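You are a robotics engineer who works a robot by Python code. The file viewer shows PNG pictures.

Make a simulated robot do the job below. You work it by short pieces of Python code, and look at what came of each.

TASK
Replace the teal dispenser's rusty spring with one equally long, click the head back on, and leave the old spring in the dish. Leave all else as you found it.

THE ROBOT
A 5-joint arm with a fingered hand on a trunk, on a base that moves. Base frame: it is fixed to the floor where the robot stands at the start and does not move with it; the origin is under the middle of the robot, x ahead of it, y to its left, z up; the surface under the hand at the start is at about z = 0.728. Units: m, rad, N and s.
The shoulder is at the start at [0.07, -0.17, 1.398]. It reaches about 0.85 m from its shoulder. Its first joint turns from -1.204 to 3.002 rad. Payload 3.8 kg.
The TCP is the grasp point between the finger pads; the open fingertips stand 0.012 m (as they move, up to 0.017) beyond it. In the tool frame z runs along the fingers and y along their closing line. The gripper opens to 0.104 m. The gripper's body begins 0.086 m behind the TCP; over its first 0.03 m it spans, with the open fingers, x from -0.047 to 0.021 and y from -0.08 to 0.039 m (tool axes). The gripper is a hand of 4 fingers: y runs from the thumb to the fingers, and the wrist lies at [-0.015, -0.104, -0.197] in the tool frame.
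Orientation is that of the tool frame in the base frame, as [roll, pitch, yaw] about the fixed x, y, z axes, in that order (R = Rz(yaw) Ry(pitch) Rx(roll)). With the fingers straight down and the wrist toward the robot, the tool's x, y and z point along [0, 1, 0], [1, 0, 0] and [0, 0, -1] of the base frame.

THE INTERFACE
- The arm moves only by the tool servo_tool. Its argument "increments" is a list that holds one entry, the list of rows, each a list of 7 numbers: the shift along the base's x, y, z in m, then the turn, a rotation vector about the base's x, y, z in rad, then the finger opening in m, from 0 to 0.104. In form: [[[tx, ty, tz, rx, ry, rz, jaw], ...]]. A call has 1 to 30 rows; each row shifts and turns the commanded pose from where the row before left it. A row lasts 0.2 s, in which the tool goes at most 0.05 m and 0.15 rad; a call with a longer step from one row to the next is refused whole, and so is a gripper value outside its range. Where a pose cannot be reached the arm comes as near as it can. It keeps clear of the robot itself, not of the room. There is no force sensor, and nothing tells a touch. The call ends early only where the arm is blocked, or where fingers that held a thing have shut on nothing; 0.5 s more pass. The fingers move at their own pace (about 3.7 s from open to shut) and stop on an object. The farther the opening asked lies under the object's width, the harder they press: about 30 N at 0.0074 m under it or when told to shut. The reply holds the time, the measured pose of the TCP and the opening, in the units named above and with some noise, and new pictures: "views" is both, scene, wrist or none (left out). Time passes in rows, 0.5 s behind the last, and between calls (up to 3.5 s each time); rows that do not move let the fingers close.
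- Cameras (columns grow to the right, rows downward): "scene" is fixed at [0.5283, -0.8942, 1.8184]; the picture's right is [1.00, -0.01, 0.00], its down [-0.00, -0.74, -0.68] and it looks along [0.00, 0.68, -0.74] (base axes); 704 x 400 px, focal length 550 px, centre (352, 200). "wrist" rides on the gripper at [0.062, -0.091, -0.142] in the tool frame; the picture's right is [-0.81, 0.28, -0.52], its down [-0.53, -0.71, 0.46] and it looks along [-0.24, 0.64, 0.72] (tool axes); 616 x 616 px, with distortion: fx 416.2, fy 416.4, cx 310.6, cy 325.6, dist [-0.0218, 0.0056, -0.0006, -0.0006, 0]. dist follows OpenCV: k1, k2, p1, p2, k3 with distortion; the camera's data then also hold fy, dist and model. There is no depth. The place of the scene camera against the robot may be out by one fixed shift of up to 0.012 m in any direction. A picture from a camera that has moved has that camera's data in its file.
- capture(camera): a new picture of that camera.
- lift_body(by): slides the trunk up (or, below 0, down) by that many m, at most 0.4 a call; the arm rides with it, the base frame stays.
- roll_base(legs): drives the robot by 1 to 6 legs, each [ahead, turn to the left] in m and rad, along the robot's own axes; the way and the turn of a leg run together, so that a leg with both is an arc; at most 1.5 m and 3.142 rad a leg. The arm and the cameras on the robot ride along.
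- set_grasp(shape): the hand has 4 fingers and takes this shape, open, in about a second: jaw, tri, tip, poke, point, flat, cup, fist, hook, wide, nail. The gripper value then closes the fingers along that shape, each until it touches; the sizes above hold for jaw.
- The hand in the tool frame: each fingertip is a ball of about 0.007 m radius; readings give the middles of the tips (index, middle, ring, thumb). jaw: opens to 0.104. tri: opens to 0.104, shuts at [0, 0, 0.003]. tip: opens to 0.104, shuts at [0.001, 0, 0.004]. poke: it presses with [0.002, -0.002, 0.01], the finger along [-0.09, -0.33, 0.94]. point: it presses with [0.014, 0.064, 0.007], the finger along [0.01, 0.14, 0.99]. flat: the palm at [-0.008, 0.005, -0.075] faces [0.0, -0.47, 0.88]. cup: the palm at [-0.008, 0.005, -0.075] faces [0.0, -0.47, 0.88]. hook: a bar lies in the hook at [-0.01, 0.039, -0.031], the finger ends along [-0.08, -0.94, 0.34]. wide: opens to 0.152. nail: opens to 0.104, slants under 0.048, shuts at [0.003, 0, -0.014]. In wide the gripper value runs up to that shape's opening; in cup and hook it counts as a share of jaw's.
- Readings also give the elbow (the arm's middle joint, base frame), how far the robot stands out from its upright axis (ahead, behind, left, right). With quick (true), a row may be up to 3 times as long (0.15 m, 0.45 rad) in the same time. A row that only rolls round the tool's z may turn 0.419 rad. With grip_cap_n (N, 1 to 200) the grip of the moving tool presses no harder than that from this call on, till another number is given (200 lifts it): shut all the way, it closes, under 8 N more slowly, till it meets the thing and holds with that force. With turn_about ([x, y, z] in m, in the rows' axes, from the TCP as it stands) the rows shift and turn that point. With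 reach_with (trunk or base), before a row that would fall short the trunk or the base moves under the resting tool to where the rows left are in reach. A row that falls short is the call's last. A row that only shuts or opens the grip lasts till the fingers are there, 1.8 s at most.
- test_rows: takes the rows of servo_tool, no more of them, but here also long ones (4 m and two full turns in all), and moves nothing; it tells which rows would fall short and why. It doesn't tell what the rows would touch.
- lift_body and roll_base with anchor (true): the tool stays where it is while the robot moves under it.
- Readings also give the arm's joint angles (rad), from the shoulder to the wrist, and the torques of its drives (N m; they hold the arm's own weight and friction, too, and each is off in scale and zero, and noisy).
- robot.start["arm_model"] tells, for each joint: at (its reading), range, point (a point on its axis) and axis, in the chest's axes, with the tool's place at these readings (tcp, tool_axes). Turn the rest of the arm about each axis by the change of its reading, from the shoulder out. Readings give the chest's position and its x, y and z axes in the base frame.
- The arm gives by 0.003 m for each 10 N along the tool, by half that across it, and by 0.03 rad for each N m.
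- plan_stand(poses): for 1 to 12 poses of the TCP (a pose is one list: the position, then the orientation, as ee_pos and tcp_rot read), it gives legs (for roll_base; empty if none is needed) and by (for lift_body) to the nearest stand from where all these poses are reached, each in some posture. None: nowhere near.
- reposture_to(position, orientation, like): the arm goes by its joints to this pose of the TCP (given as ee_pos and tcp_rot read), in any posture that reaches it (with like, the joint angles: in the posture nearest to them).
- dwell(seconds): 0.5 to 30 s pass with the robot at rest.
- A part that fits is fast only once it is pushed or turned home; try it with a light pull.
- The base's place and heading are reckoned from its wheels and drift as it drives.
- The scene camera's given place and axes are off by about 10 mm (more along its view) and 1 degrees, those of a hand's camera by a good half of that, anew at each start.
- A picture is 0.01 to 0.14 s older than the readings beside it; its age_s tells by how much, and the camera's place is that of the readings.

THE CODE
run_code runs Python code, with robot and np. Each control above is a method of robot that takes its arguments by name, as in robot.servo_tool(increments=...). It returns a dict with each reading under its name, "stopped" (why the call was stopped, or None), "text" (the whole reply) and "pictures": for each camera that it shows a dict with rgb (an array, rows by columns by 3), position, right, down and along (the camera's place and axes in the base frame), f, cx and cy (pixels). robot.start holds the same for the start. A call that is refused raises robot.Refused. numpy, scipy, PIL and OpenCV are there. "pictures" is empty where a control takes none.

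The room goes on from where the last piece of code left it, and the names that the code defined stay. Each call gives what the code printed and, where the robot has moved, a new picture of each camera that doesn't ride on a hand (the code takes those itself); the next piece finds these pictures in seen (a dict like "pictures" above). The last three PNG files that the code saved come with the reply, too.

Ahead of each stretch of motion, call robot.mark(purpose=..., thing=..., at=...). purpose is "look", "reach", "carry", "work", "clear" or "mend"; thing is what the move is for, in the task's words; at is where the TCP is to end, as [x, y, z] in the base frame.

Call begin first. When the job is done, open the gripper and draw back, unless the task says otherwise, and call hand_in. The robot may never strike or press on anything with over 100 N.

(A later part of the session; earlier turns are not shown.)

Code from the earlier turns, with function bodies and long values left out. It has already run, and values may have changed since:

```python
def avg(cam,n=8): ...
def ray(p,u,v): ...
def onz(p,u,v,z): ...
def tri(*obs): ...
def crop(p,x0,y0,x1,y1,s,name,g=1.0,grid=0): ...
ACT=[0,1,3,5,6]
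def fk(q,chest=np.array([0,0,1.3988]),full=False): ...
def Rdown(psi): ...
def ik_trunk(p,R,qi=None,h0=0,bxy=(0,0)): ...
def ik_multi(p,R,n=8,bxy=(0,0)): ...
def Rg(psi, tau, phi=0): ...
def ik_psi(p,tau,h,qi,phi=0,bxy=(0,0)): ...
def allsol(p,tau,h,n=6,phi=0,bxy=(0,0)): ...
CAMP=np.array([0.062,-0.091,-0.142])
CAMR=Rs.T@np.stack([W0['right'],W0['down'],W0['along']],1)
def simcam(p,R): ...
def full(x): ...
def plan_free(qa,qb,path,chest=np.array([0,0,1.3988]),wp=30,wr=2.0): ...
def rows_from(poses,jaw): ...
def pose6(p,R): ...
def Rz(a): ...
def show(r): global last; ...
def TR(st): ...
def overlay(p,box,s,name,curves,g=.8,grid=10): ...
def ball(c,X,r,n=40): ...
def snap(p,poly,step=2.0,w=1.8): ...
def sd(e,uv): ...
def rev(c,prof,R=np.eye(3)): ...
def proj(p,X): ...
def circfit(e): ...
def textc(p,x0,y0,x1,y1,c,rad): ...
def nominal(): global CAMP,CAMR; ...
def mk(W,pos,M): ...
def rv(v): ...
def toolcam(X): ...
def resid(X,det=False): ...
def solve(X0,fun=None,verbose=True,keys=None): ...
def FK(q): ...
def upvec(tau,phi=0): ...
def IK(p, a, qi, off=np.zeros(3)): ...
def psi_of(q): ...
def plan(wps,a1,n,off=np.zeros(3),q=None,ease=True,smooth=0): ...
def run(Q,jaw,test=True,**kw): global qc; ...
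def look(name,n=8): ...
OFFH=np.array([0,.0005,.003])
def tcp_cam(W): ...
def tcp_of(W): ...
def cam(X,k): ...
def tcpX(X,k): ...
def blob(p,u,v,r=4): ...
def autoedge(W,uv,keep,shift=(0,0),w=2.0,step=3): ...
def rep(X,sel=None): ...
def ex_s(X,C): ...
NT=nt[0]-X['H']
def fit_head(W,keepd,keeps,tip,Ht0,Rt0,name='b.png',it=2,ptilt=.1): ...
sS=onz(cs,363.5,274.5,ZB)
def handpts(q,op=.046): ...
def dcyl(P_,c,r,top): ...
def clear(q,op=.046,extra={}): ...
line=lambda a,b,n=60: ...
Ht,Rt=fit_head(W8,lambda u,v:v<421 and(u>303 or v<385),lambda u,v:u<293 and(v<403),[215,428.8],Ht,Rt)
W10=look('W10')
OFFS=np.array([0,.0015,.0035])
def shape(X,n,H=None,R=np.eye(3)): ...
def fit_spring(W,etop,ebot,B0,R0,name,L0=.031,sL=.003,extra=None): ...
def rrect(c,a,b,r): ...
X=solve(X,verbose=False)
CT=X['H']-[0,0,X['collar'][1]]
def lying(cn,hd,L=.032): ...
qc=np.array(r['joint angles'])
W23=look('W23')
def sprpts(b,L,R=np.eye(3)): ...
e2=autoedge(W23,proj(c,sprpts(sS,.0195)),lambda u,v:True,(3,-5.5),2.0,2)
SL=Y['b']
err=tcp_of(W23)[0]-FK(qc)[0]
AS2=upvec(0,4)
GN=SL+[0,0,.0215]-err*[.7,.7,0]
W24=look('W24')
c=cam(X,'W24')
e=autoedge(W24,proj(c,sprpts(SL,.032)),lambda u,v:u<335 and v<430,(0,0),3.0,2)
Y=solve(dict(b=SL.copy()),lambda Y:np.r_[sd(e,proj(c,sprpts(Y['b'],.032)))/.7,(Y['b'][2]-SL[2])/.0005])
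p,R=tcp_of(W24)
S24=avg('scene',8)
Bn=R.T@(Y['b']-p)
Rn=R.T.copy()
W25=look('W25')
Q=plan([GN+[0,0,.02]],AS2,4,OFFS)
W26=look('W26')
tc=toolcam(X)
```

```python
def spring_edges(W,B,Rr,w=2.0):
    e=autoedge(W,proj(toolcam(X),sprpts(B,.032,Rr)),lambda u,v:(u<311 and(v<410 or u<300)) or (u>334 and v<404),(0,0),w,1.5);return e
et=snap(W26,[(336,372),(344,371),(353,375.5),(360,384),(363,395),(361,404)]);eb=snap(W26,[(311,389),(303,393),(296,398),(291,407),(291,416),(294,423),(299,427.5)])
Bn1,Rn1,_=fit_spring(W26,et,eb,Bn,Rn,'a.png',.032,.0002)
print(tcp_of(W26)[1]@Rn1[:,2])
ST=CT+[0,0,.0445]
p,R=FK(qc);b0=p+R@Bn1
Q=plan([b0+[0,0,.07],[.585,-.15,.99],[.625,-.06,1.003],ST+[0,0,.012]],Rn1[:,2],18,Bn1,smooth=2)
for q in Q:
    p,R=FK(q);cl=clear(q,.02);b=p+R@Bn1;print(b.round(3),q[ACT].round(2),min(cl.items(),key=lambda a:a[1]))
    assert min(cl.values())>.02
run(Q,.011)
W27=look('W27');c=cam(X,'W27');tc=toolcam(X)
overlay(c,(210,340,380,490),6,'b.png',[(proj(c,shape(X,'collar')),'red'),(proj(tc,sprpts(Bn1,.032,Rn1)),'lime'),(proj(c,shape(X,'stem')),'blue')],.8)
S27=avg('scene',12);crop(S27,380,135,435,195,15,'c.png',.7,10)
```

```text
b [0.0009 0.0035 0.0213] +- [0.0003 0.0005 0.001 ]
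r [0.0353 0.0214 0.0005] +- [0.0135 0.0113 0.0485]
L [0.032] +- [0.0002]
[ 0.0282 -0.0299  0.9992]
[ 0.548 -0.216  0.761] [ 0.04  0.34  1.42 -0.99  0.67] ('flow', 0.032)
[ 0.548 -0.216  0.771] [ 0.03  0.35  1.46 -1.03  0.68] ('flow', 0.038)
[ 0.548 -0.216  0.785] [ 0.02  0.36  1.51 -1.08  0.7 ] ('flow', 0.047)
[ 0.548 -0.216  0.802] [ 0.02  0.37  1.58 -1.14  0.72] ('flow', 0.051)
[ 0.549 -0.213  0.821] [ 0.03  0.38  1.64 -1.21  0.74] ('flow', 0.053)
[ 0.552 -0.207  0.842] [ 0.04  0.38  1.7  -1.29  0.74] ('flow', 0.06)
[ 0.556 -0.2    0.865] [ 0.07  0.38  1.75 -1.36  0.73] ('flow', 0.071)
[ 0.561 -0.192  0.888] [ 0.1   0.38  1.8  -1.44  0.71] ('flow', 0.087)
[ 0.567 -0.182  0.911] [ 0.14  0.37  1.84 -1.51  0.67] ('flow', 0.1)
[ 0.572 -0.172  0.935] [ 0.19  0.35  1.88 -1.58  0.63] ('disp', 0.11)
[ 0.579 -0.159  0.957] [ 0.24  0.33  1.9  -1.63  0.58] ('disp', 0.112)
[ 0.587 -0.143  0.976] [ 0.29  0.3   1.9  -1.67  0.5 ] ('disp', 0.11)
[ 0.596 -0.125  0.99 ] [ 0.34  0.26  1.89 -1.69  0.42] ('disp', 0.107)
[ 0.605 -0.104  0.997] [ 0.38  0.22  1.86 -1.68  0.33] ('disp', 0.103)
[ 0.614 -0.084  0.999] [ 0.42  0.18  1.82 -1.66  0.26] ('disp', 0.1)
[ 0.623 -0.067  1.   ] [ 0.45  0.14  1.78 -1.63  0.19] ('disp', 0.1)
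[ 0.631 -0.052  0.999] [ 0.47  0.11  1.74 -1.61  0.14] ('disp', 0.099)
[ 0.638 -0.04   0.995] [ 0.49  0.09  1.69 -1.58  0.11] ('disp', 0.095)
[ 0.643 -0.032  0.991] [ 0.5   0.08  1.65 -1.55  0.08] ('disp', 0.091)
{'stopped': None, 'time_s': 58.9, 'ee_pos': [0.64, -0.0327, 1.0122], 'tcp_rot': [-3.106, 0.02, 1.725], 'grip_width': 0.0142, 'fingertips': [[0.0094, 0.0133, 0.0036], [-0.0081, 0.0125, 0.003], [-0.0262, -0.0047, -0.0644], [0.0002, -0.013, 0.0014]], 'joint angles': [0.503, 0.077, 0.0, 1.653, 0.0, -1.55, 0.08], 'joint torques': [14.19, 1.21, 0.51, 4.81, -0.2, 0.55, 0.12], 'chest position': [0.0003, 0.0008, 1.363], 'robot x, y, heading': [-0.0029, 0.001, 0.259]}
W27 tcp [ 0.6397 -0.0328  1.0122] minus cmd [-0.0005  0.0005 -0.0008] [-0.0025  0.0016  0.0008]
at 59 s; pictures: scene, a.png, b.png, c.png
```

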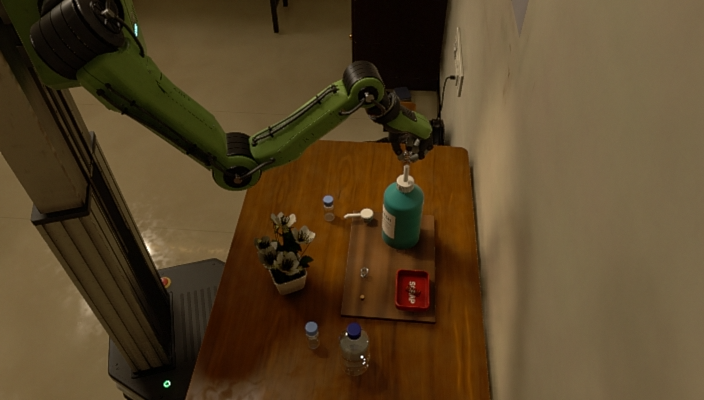

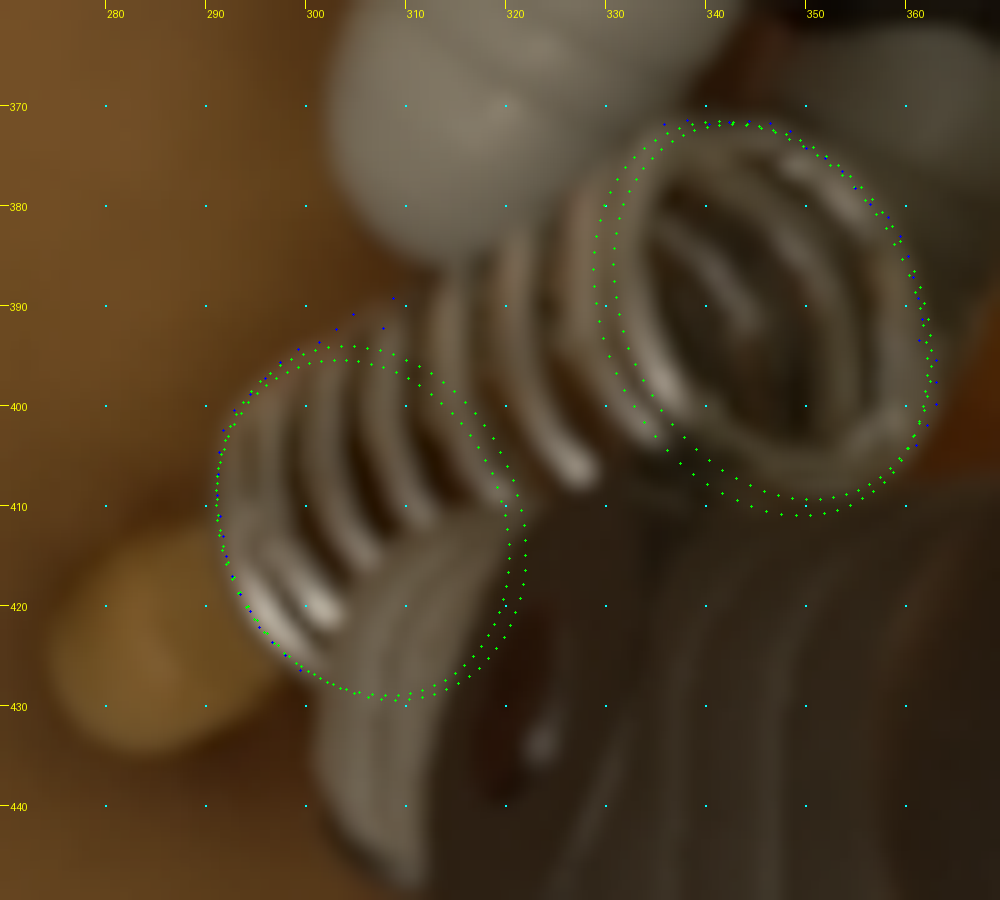

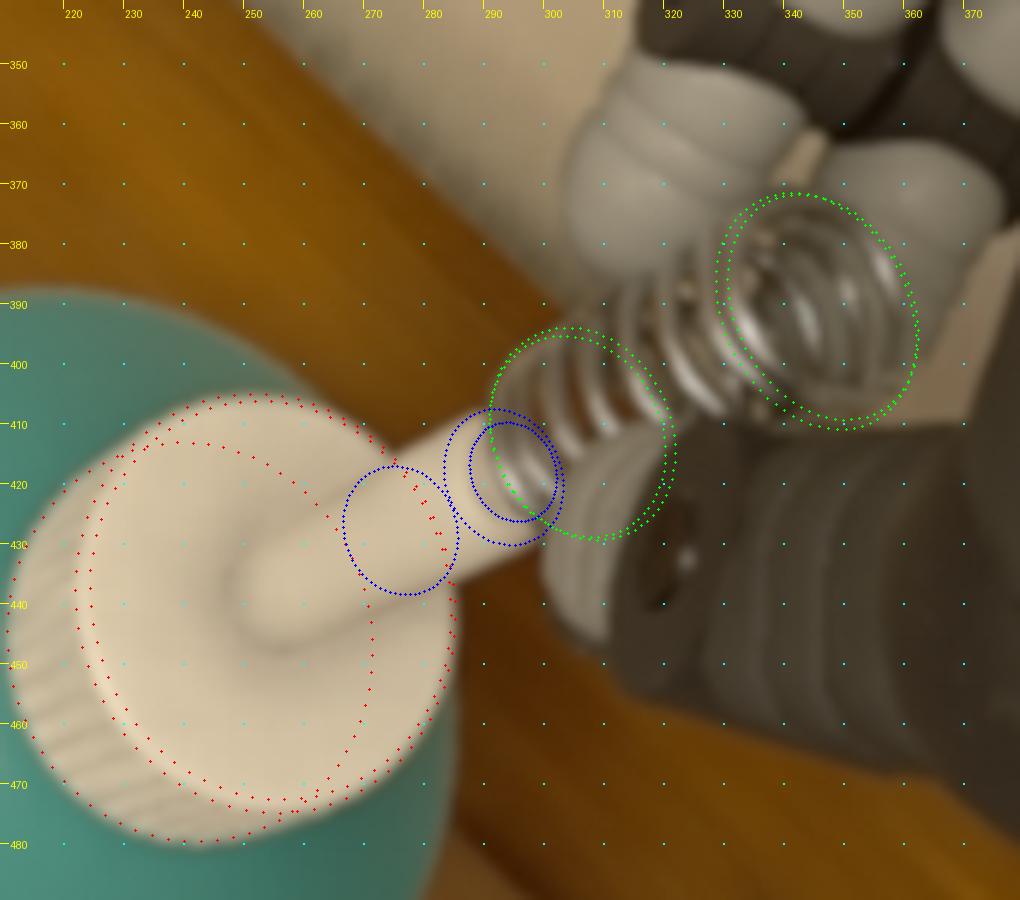

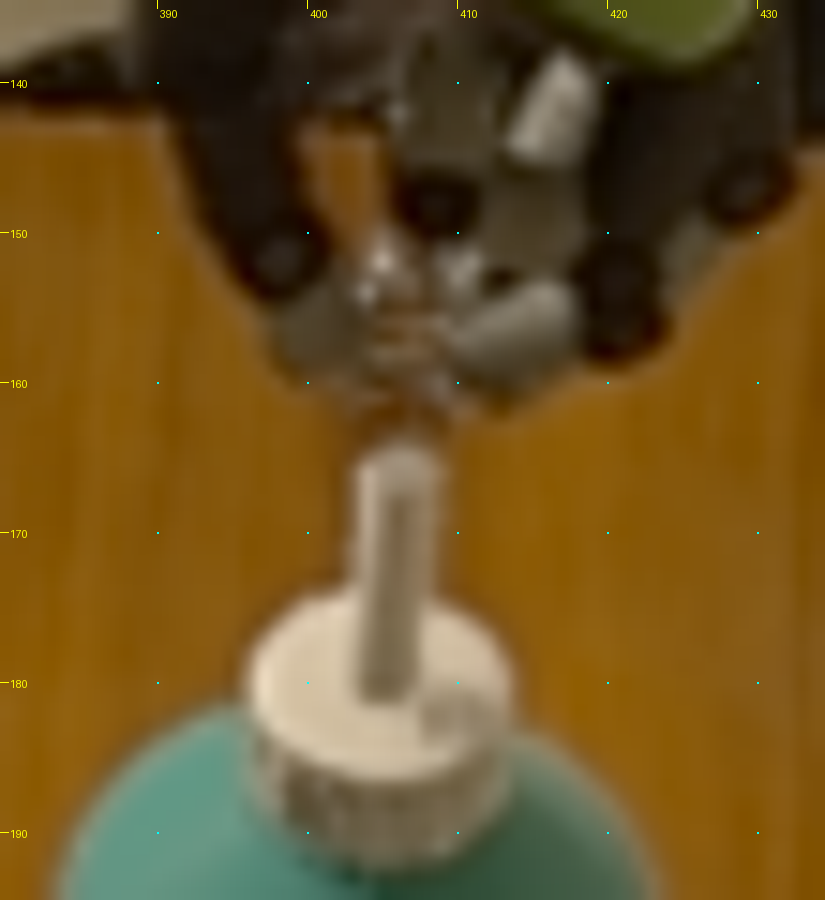

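```python
def collar_in_tool(W,keep):
    p,R=tcp_of(W);tc=toolcam(X);H0=R.T@(X['H']-p)
    e=autoedge(W,proj(tc,shape(X,'collar',H0,R.T)),keep,w=3)
    Y=solve(dict(h=H0.copy()),lambda Y:np.r_[sd(e,proj(tc,shape(X,'collar',Y['h'],R.T)))/1.5,(Y['h']-H0)/.0005],False)
    return Y['h'],R@(Y['h']-H0)
h,d=collar_in_tool(W27,lambda u,v:not(u>270 and v<442));p,R=tcp_of(W27)
dv=R@(h-Bn1)+(ST-X['H']);print(d,'stem top minus spring bottom',dv)
pc,Rc=FK(qc);b0=pc+Rc@Bn1;TOP=b0+dv
Q=plan([TOP+[0,0,.005],TOP-[0,0,.006]],Rn1[:,2],6,Bn1,ease=False);run(Q,.011)
W28=look('W28');c=cam(X,'W28');tc=toolcam(X)
overlay(c,(210,340,380,490),6,'b.png',[(proj(c,shape(X,'collar')),'red'),(proj(tc,sprpts(Bn1,.032,Rn1)),'lime'),(proj(c,shape(X,'stem')),'blue')],.8)
S28=avg('scene',12);crop(S28,380,135,435,195,15,'c.png',.7,10)
h,d=collar_in_tool(W28,lambda u,v:u<275 or(v>450 and u<295));p,R=tcp_of(W28);dv=R@(h-Bn1)+(ST-X['H']);print(d,dv)
```

```text
[-0.0002  0.      0.    ] stem top minus spring bottom [ 0.0003 -0.0005 -0.0112]
{'stopped': None, 'time_s': 60.6, 'ee_pos': [0.6384, -0.0332, 0.9945], 'tcp_rot': [-3.106, 0.019, 1.725], 'grip_width': 0.0142, 'fingertips': [[0.0094, 0.0133, 0.0036], [-0.0081, 0.0125, 0.003], [-0.0262, -0.0047, -0.0644], [0.0002, -0.013, 0.0014]], 'joint angles': [0.48, 0.077, 0.0, 1.623, 0.0, -1.496, 0.084], 'joint torques': [13.84, 1.63, 0.45, 4.7, -0.2, 0.58, 0.08], 'chest position': [0.0, 0.0004, 1.363], 'robot x, y, heading': [-0.0029, 0.001, 0.259]}
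W28 tcp [ 0.6392 -0.0328  0.9943] minus cmd [-0.0013  0.001  -0.0014] [-0.0005  0.0022  0.    ]
[-0.0013  0.0004 -0.0004] [-0.0003 -0.      0.0062]
at 61 s; pictures: scene, b.png, c.png
```

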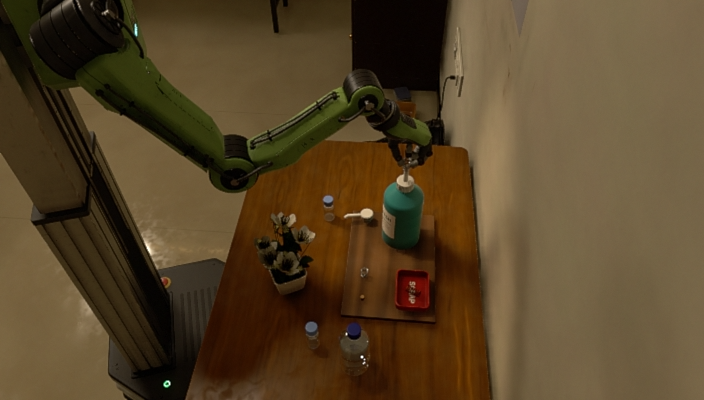

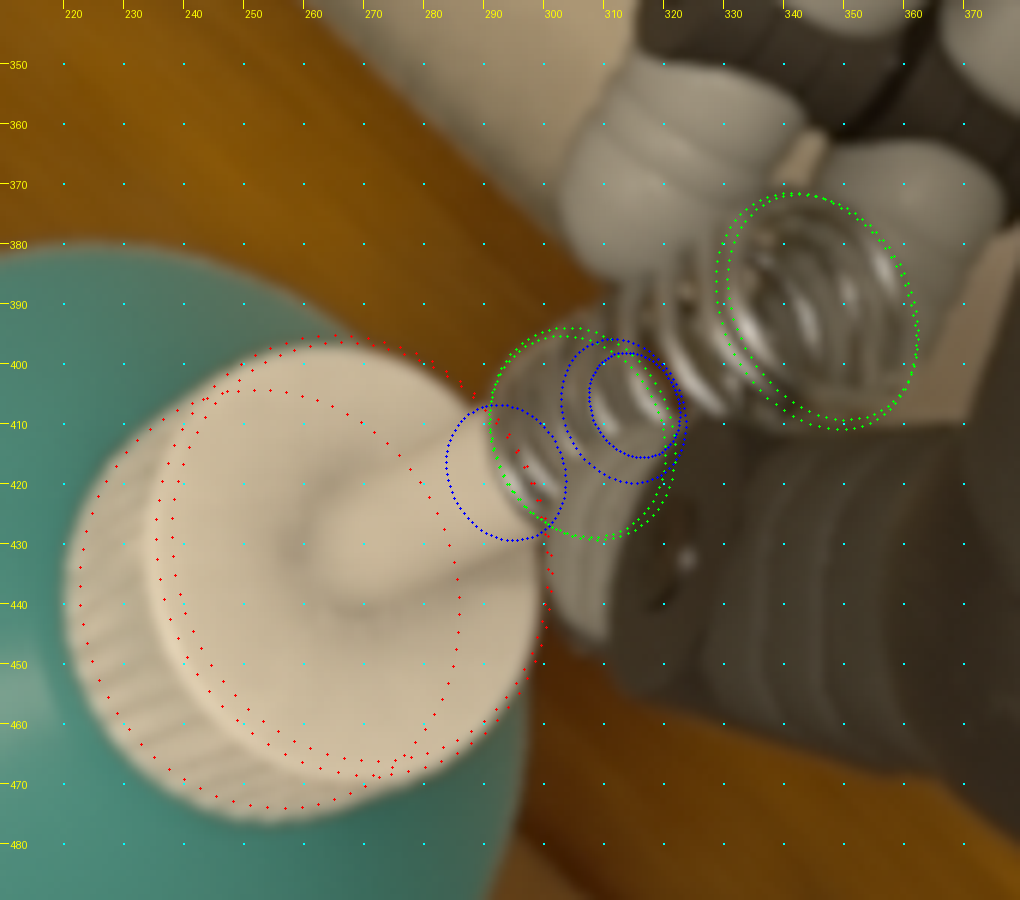

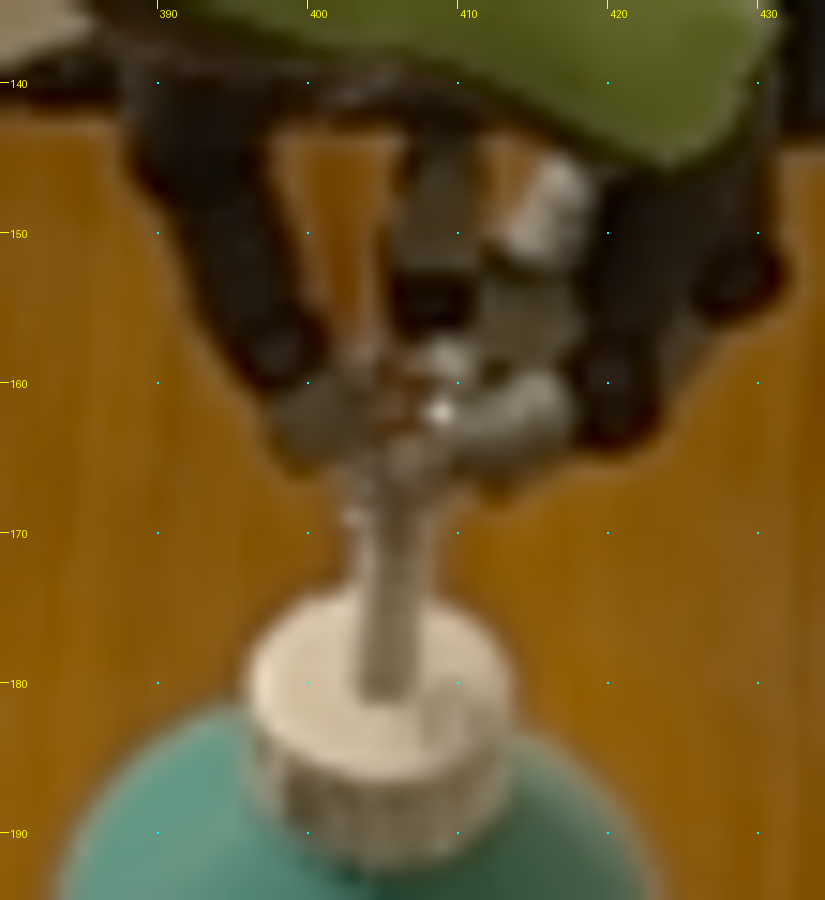

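```python
Q=plan([TOP+[-.0003,0,-.0435]],Rn1[:,2],8,Bn1);run(Q,.011)
W29=look('W29');c=cam(X,'W29');tc=toolcam(X)
overlay(c,(230,330,390,490),6,'b.png',[(proj(c,shape(X,'collar')),'red'),(proj(tc,sprpts(Bn1,.032,Rn1)),'lime'),(proj(c,shape(X,'stem')),'blue')],.8)
h,d=collar_in_tool(W29,lambda u,v:u<298);p,R=tcp_of(W29);dv=R@(h-Bn1)+(CT-X['H']);print(d,dv)
```

```text
{'stopped': None, 'time_s': 62.4, 'ee_pos': [0.6398, -0.0333, 0.9578], 'tcp_rot': [-3.104, 0.017, 1.727], 'grip_width': 0.0129, 'fingertips': [[0.0094, 0.0133, 0.0036], [-0.0081, 0.0125, 0.003], [-0.0262, -0.0047, -0.0644], [0.001, -0.0121, 0.003]], 'joint angles': [0.442, 0.075, 0.0, 1.55, 0.0, -1.388, 0.087], 'joint torques': [13.37, 1.41, 0.53, 4.91, -0.18, 0.54, 0.08], 'chest position': [0.0001, 0.0004, 1.363], 'robot x, y, heading': [-0.0029, 0.001, 0.259]}
W29 tcp [ 0.6399 -0.0331  0.9576] minus cmd [-0.0003  0.0007 -0.0006] [ 0.0007  0.0049 -0.0044]
[-0.0008  0.0004 -0.0003] [-0.0004  0.0002 -0.0015]
at 62 s; pictures: scene, b.png
```

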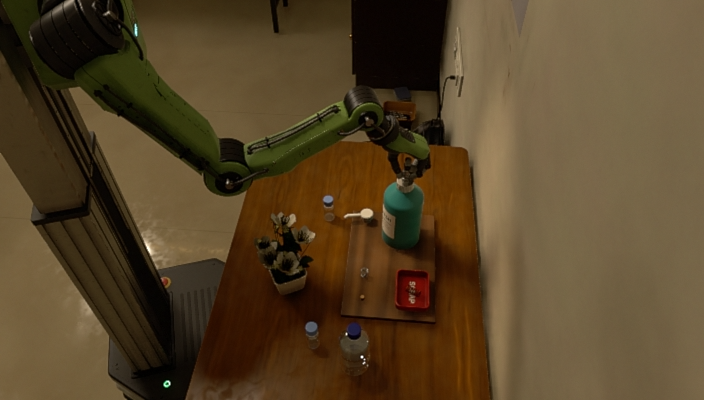

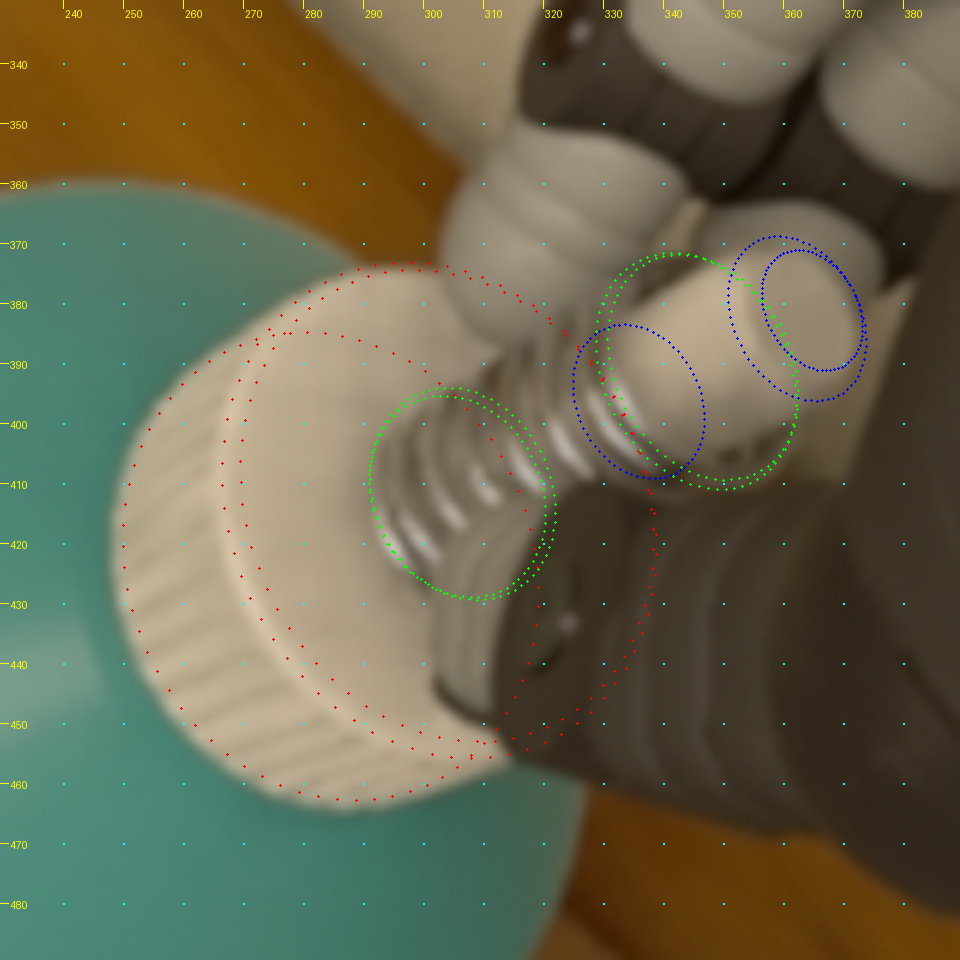

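```python
def camW(W):
    p,R=tcp_of(W);return mk(W,p+R@(CAMP+X['ct']),R@CAMR@rv(X['cr']))
c10=camW(W10);HP=np.array([.558,.02,.766])
p10,R10=tcp_of(W10);HP=p10+R10@Ht+[0,0,.002]
ed=autoedge(W10,proj(c10,shape(X,'disc',HP)),lambda u,v:u>310 or v<385,w=3);c11=cam(X,'W11')
Y=solve(dict(h=HP),lambda Y:np.r_[sd(ed,proj(c10,shape(X,'disc',Y['h'])))/.7,(Y['h'][2]-.766)/.0005])
HP=Y['h'];ntp=onz(c10,220.7,440.7,HP[2]+NT[2])-HP;print(ntp,np.degrees(np.arctan2(ntp[1],ntp[0])),proj(c11,HP))
robot.mark(purpose='clear',thing='new spring',at=(CT+[0,0,.07]).tolist())
run([qc,qc],.034,grip_cap_n=25)
p,R=FK(qc);g0=p+R@OFFH
Qa=plan([g0+[0,0,.04]],R.T@[0,0,1.],3,OFFH,ease=False)
AH2=upvec(-24);GH=HP-[0,0,.0068]
Qb=plan([g0+[-.005,.003,.058],[.56,.018,1.012],[.556,.02,.92],GH+[0,0,.03]],AH2,15,OFFH,q=Qa[-1],smooth=2)
Q=Qa+Qb[1:]
for i,q in enumerate(Q):
    p,R=FK(q);cl=clear(q,.04,dict(stem=(CT,.007,.98),col=(CT,.02,.936)));print((p+R@OFFH).round(3),q[ACT].round(2),round(psi_of(q)),min(cl.items(),key=lambda a:a[1]))
print(robot.test_rows(increments=[rows_from([FK(q) for q in Q+plan([GH],AH2,3,OFFH,q=Q[-1])[1:]],.046)])['text'])
```

```text
h [0.5578 0.0202 0.7676] +- [0.0004 0.0001 0.0003]
[-0.0544 -0.0023 -0.0139] -177.52991342136525 [[ 59.3363 535.7868]]
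{'stopped': None, 'time_s': 63.9, 'ee_pos': [0.6398, -0.0333, 0.9581], 'tcp_rot': [-3.107, 0.018, 1.727], 'grip_width': 0.0335, 'fingertips': [[0.0097, 0.0234, 0.0044], [-0.009, 0.0238, 0.0035], [-0.0252, -0.0072, -0.056], [0.0004, -0.0254, 0.0033]], 'joint angles': [0.442, 0.075, 0.0, 1.552, 0.0, -1.388, 0.087], 'joint torques': [14.07, 1.54, 0.26, 5.02, -0.24, 0.46, 0.09], 'chest position': [0.0, 0.0004, 1.363], 'robot x, y, heading': [-0.0029, 0.001, 0.259]}
[ 0.641 -0.034  0.955] [ 0.44  0.07  1.55 -1.39  0.08] 9 ('col', 0.011)
[ 0.641 -0.034  0.968] [ 0.45  0.07  1.58 -1.43  0.08] 9 ('stem', 0.012)
[ 0.641 -0.034  0.982] [ 0.47  0.08  1.61 -1.47  0.08] 9 ('stem', 0.012)
[ 0.641 -0.034  0.995] [ 0.48  0.08  1.63 -1.51  0.08] 9 ('stem', 0.016)
[ 0.638 -0.032  1.005] [ 0.49  0.07  1.66 -1.54  0.05] 10 ('stem', 0.022)
[ 0.627 -0.025  1.011] [ 0.48  0.05  1.71 -1.57 -0.01] 14 ('stem', 0.023)
[ 0.611 -0.015  1.012] [ 0.45  0.02  1.77 -1.59 -0.1 ] 19 ('stem', 0.026)
[ 0.593 -0.003  1.013] [ 0.41 -0.02  1.83 -1.61 -0.2 ] 24 ('stem', 0.038)
[0.574 0.009 1.006] [ 0.36 -0.06  1.88 -1.61 -0.32] 31 ('stem', 0.054)
[0.561 0.017 0.986] [ 0.3  -0.09  1.89 -1.55 -0.42] 36 ('stem', 0.065)
[0.558 0.019 0.96 ] [ 0.25 -0.1   1.85 -1.46 -0.49] 39 ('stem', 0.062)
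[0.557 0.02  0.933] [ 0.21 -0.1   1.8  -1.35 -0.55] 41 ('disp', 0.052)
[0.557 0.02  0.906] [ 0.18 -0.1   1.74 -1.25 -0.6 ] 43 ('disp', 0.037)
[0.557 0.02  0.881] [ 0.15 -0.11  1.68 -1.14 -0.65] 45 ('disp', 0.035)
[0.557 0.02  0.857] [ 0.13 -0.1   1.61 -1.04 -0.69] 46 ('disp', 0.033)
[0.557 0.02  0.835] [ 0.12 -0.1   1.54 -0.95 -0.72] 48 ('disp', 0.029)
[0.557 0.02  0.816] [ 0.12 -0.1   1.47 -0.86 -0.75] 49 ('disp', 0.03)
[0.558 0.02  0.801] [ 0.12 -0.1   1.42 -0.8  -0.77] 49 ('disp', 0.032)
[0.558 0.02  0.791] [ 0.12 -0.1   1.37 -0.75 -0.78] 50 ('disp', 0.033)
every row is in reach
fingertips at the last pose, as now bent (base frame): [[0.567, 0.044, 0.755], [0.579, 0.033, 0.763], [0.552, 0.016, 0.824], [0.541, 0.002, 0.76]]
at 64 s; pictures: scene
```

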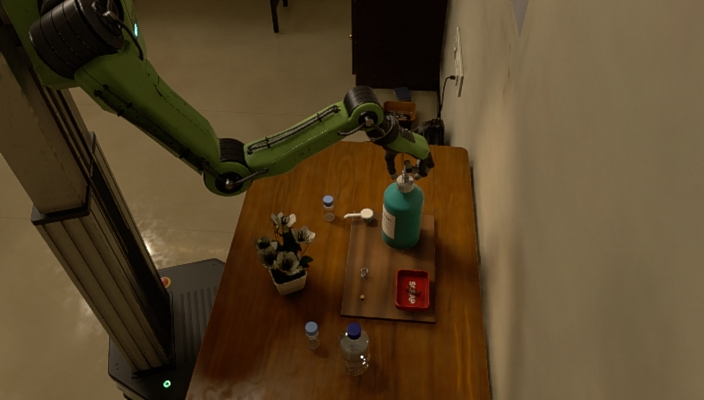

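```python
W30=look('W30');c=camW(W30)
overlay(c,(230,330,390,490),6,'b.png',[(proj(c,sprpts(CT,.032)),'lime')],.8)
robot.mark(purpose='reach',thing="dispenser's head",at=(GH+[0,0,.003]).tolist())
run(Q,[.034]*3+[.048]*15)
W31=look('W31');c=camW(W31);tc=toolcam(X)
ed=autoedge(W31,proj(c,shape(X,'disc',HP)),lambda u,v:u>255 or v<390,w=3.5)
Y=solve(dict(h=HP),lambda Y:np.r_[sd(ed,proj(c,shape(X,'disc',Y['h'])))/.7,(Y['h'][2]-.7665)/.0005])
overlay(c,(140,320,390,520),4,'a.png',[(proj(c,shape(X,k,HP)),'red') for k in('disc','skirt')]+[(ed,'blue')],.7)
```

```text
W30 tcp [ 0.6399 -0.0332  0.9579] minus cmd [-0.0003  0.0007 -0.0002] [ 0.0005  0.0029 -0.0044]
{'stopped': None, 'time_s': 68.0, 'ee_pos': [0.555, 0.0215, 0.7914], 'tcp_rot': [3.138, 0.419, 2.441], 'grip_width': 0.0464, 'fingertips': [[0.0086, 0.031, 0.0034], [-0.0088, 0.0312, 0.0043], [-0.0255, -0.0068, -0.0543], [0.0004, -0.0323, 0.0032]], 'joint angles': [0.117, -0.099, 0.0, 1.368, 0.0, -0.737, -0.784], 'joint torques': [9.32, -1.75, 0.23, 5.27, -0.16, 0.62, 0.07], 'chest position': [0.0002, 0.0005, 1.363], 'robot x, y, heading': [-0.0029, 0.001, 0.259]}
W31 tcp [0.555  0.0217 0.7914] minus cmd [-0.0015  0.0012 -0.0021] [ 0.0013 -0.0018 -0.0003]
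h [0.5571 0.0201 0.7673] +- [0.0005 0.0001 0.0004]
at 68 s; pictures: scene, b.png, a.png
```

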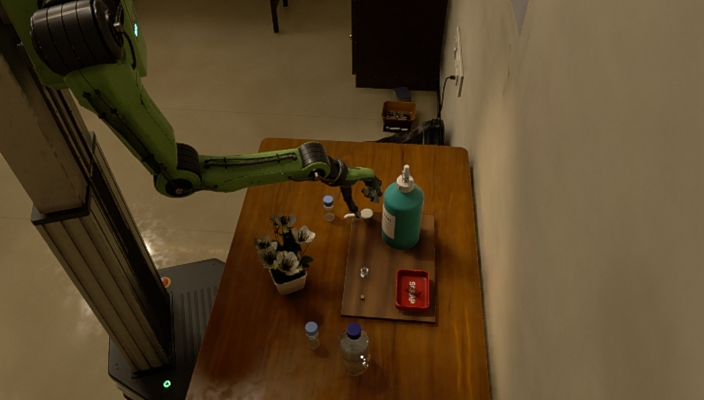

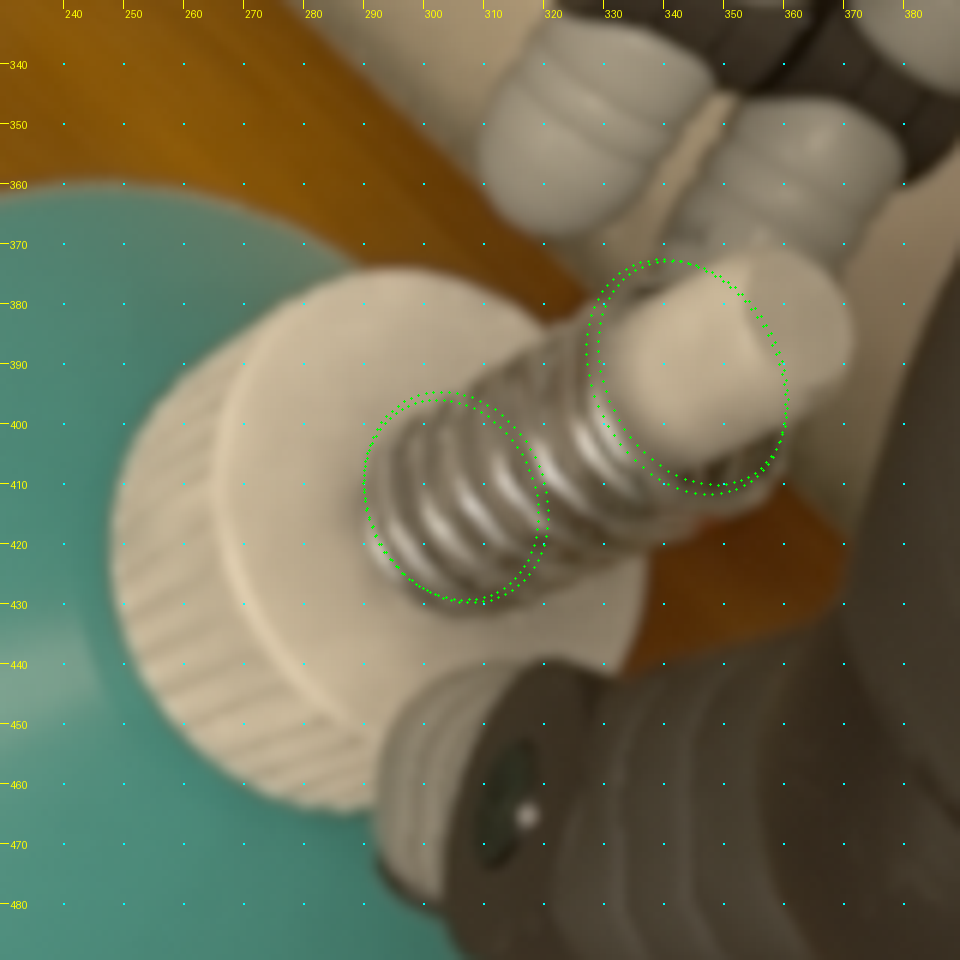

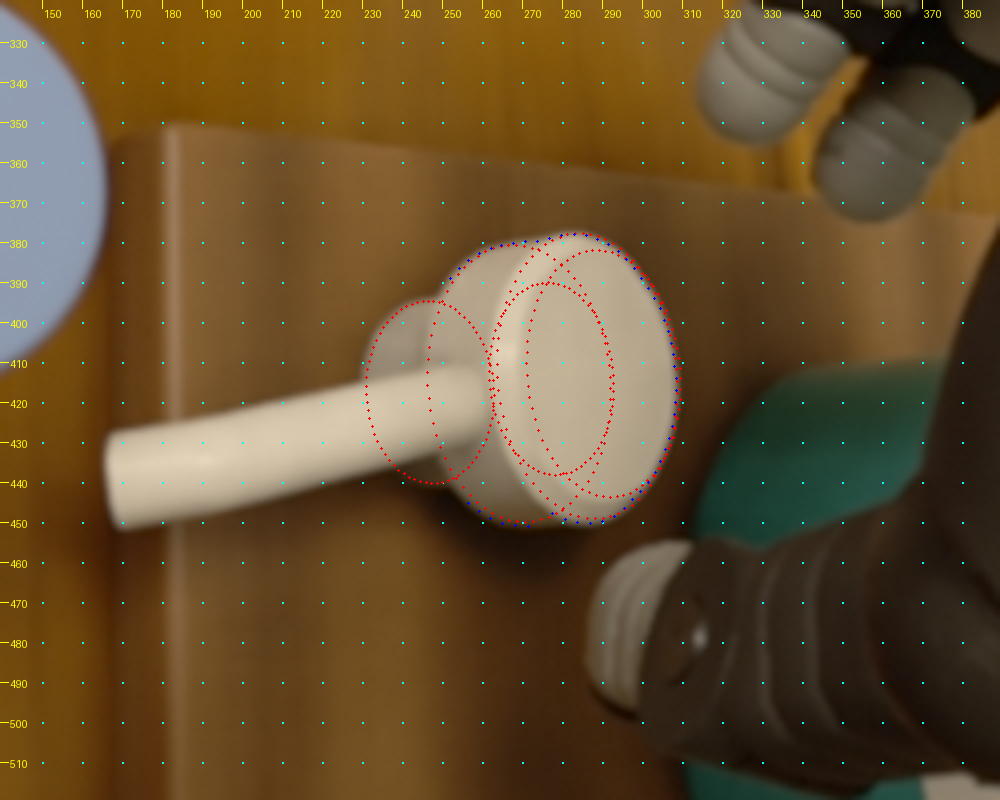

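```python
GH=np.array([.5576,.0201,.767-.007])+[.001,-.0008,.0018]
Q=plan([GH],AH2,5,OFFH);run(Q,.046)
W32=look('W32');c=camW(W32)
ed=autoedge(W32,proj(c,shape(X,'disc',HP)),lambda u,v:u>310 or v<385,w=3.5)
Y=solve(dict(h=HP),lambda Y:np.r_[sd(ed,proj(c,shape(X,'disc',Y['h'])))/.7,(Y['h'][2]-.7665)/.0005])
p,R=tcp_of(W32);Ht2=R.T@(Y['h']-p);print('head top in tool',Ht2)
Rt2=R.T@rv([0,0,np.radians(182.5-174.6)])
assert np.linalg.norm(Ht2-[-.003,.0005,-.0035])<.0022
run([qc]*2,.019,grip_cap_n=25)
W33=look('W33');tc=toolcam(X)
overlay(W33,(180,330,390,490),5,'a.png',[(proj(tc,shape(X,k,Ht2,Rt2)),'red') for k in('disc','skirt')]+[(proj(tc,Ht2+Rt2@NT),'red')],.7)
```

```text
{'stopped': None, 'time_s': 69.3, 'ee_pos': [0.5565, 0.0205, 0.764], 'tcp_rot': [-3.138, 0.423, 2.44], 'grip_width': 0.0461, 'fingertips': [[0.0093, 0.0304, 0.0041], [-0.0093, 0.03, 0.0048], [-0.0255, -0.0068, -0.0543], [0.0003, -0.0308, 0.0035]], 'joint angles': [0.141, -0.093, 0.0, 1.23, 0.0, -0.623, -0.777], 'joint torques': [9.79, -0.78, 0.22, 4.68, -0.19, 0.62, 0.13], 'chest position': [0.0, 0.0005, 1.363], 'robot x, y, heading': [-0.0029, 0.001, 0.259]}
W32 tcp [0.5569 0.0202 0.7637] minus cmd [-0.0005  0.0005 -0.0008] [-0.0053 -0.0023  0.0031]
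h [0.5582 0.0199 0.7689] +- [0.0004 0.0001 0.0003]
head top in tool [-0.0032  0.0006 -0.0042]
{'stopped': None, 'time_s': 70.6, 'ee_pos': [0.5567, 0.0205, 0.7644], 'tcp_rot': [-3.141, 0.423, 2.44], 'grip_width': 0.0234, 'fingertips': [[0.0085, 0.0203, 0.0042], [-0.0086, 0.0193, 0.0025], [-0.025, -0.0076, -0.0619], [0.0002, -0.0189, 0.002]], 'joint angles': [0.141, -0.093, 0.0, 1.232, 0.0, -0.625, -0.777], 'joint torques': [9.17, -1.46, 0.23, 4.72, -0.22, 0.48, 0.1], 'chest position': [0.0, 0.0005, 1.363], 'robot x, y, heading': [-0.0029, 0.001, 0.259]}
W33 tcp [0.557  0.0202 0.7642] minus cmd [-0.0003  0.0005 -0.0004] [-0.0041 -0.0034  0.0037]
at 71 s; pictures: scene, a.png
```

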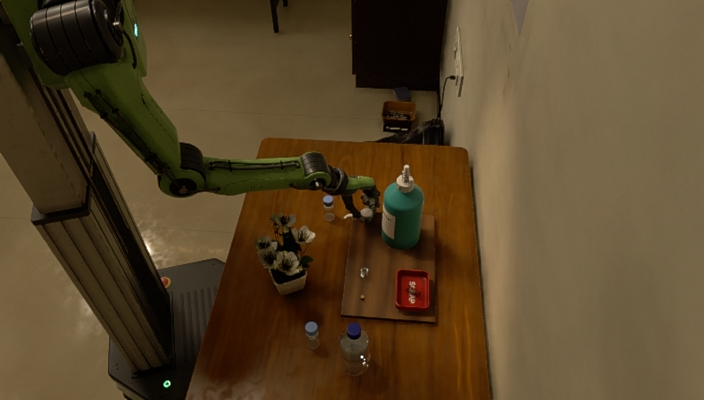

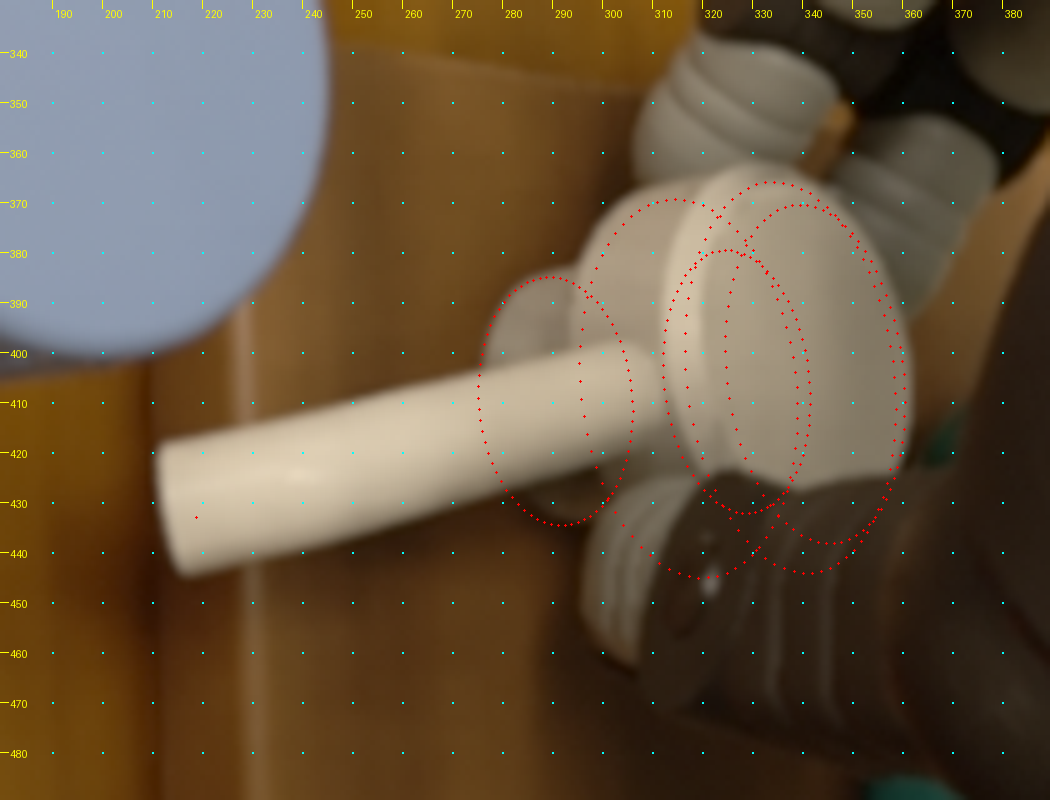

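```python
Ht3,Rt3=fit_head(W33,lambda u,v:v<419 and(u>303 or v<383),lambda u,v:u<291 and(v<402),[213.5,431.3],Ht2+[.0005,.0012,0],Rt2,'c.png')
print(tcp_of(W33)[1]@Rt3[:,2])
OB=Ht3-.028*Rt3[:,2];p,R=FK(qc);b0=p+R@OB
robot.mark(purpose='carry',thing="dispenser's head",at=[.6405,-.032,.9905])
Qa=plan([b0+[0,0,.012]],R.T@[0,0,1.],2,OB,ease=False)
Qb=plan([[.557,.02,.90],[.56,.018,1.002],[.62,-.02,1.002],ST+[0,0,.011]],Rt3[:,2],16,OB,q=Qa[-1],smooth=2)
Q=Qa+Qb[1:]
for q in Q:
    p,R=FK(q);cl=clear(q,.025);b=p+R@OB;print(b.round(3),q[ACT].round(2),round(psi_of(q)),min(cl.items(),key=lambda a:a[1]))
    assert min(cl.values())>.02
run(Q,.019)
W34=look('W34');c=camW(W34);tc=toolcam(X)
overlay(c,(130,340,390,490),5,'a.png',[(proj(c,shape(X,'collar')),'red'),(proj(c,shape(X,'stem')),'blue')]+[(proj(tc,shape(X,k,Ht3,Rt3)),'red') for k in('disc','skirt')]+[(proj(tc,Ht3+Rt3@NT),'red')],1)
S34=avg('scene',12);crop(S34,370,130,435,195,14,'b.png',.8,10)
```

```text
t [-0.0018  0.0018 -0.0049] +- [0.0002 0.0004 0.0006]
r [ 0.0036 -0.0901 -0.0091] +- [0.0099 0.0077 0.005 ]
[-0.0655  0.0621  0.9959]
[0.56  0.02  0.742] [ 0.14 -0.09  1.24 -0.63 -0.77] 50 ('flow', 0.028)
[0.56  0.02  0.748] [ 0.14 -0.09  1.27 -0.66 -0.77] 50 ('disp', 0.031)
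[0.56  0.02  0.754] [ 0.13 -0.09  1.3  -0.68 -0.77] 50 ('disp', 0.031)
[0.56  0.02  0.764] [ 0.12 -0.1   1.34 -0.72 -0.77] 50 ('disp', 0.031)
[0.559 0.02  0.779] [ 0.12 -0.1   1.41 -0.78 -0.77] 50 ('disp', 0.031)
[0.559 0.02  0.797] [ 0.11 -0.1   1.48 -0.85 -0.77] 50 ('disp', 0.031)
[0.559 0.02  0.818] [ 0.11 -0.11  1.56 -0.93 -0.77] 50 ('disp', 0.031)
[0.558 0.02  0.842] [ 0.11 -0.11  1.64 -1.01 -0.77] 50 ('disp', 0.036)
[0.558 0.02  0.867] [ 0.12 -0.12  1.72 -1.1  -0.77] 50 ('disp', 0.036)
[0.558 0.02  0.893] [ 0.14 -0.12  1.79 -1.2  -0.76] 50 ('disp', 0.043)
[0.558 0.019 0.92 ] [ 0.17 -0.12  1.86 -1.29 -0.76] 50 ('disp', 0.061)
[0.558 0.019 0.947] [ 0.2  -0.12  1.91 -1.39 -0.75] 50 ('disp', 0.076)
[0.561 0.017 0.973] [ 0.24 -0.12  1.96 -1.48 -0.73] 49 ('disp', 0.095)
[0.571 0.011 0.995] [ 0.3  -0.1   1.97 -1.55 -0.69] 47 ('disp', 0.109)
[ 0.589 -0.     1.002] [ 0.35 -0.06  1.92 -1.55 -0.62] 44 ('disp', 0.107)
[ 0.607 -0.012  1.001] [ 0.39 -0.02  1.86 -1.53 -0.56] 40 ('disp', 0.102)
[ 0.622 -0.021  0.999] [ 0.42  0.01  1.81 -1.5  -0.52] 38 ('disp', 0.098)
[ 0.634 -0.028  0.995] [ 0.44  0.03  1.75 -1.47 -0.48] 36 ('disp', 0.094)
[ 0.643 -0.032  0.99 ] [ 0.45  0.04  1.72 -1.45 -0.46] 35 ('disp', 0.089)
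{'stopped': None, 'time_s': 74.6, 'ee_pos': [0.6404, -0.0323, 1.0118], 'tcp_rot': [-3.14, 0.335, 2.179], 'grip_width': 0.0237, 'fingertips': [[0.0093, 0.0182, 0.0046], [-0.0091, 0.0189, 0.0039], [-0.0244, -0.0037, -0.066], [0.0002, -0.0189, 0.002]], 'joint angles': [0.449, 0.042, 0.0, 1.71, 0.0, -1.443, -0.466], 'joint torques': [12.99, 1.54, 0.43, 5.22, -0.17, 0.62, 0.07], 'chest position': [0.0002, 0.0004, 1.363], 'robot x, y, heading': [-0.0029, 0.001, 0.259]}
W34 tcp [ 0.6409 -0.0317  1.0114] minus cmd [-0.0004  0.0016 -0.0019] [-0.0035  0.0024  0.0036]
at 75 s; pictures: scene, c.png, a.png, b.png
```

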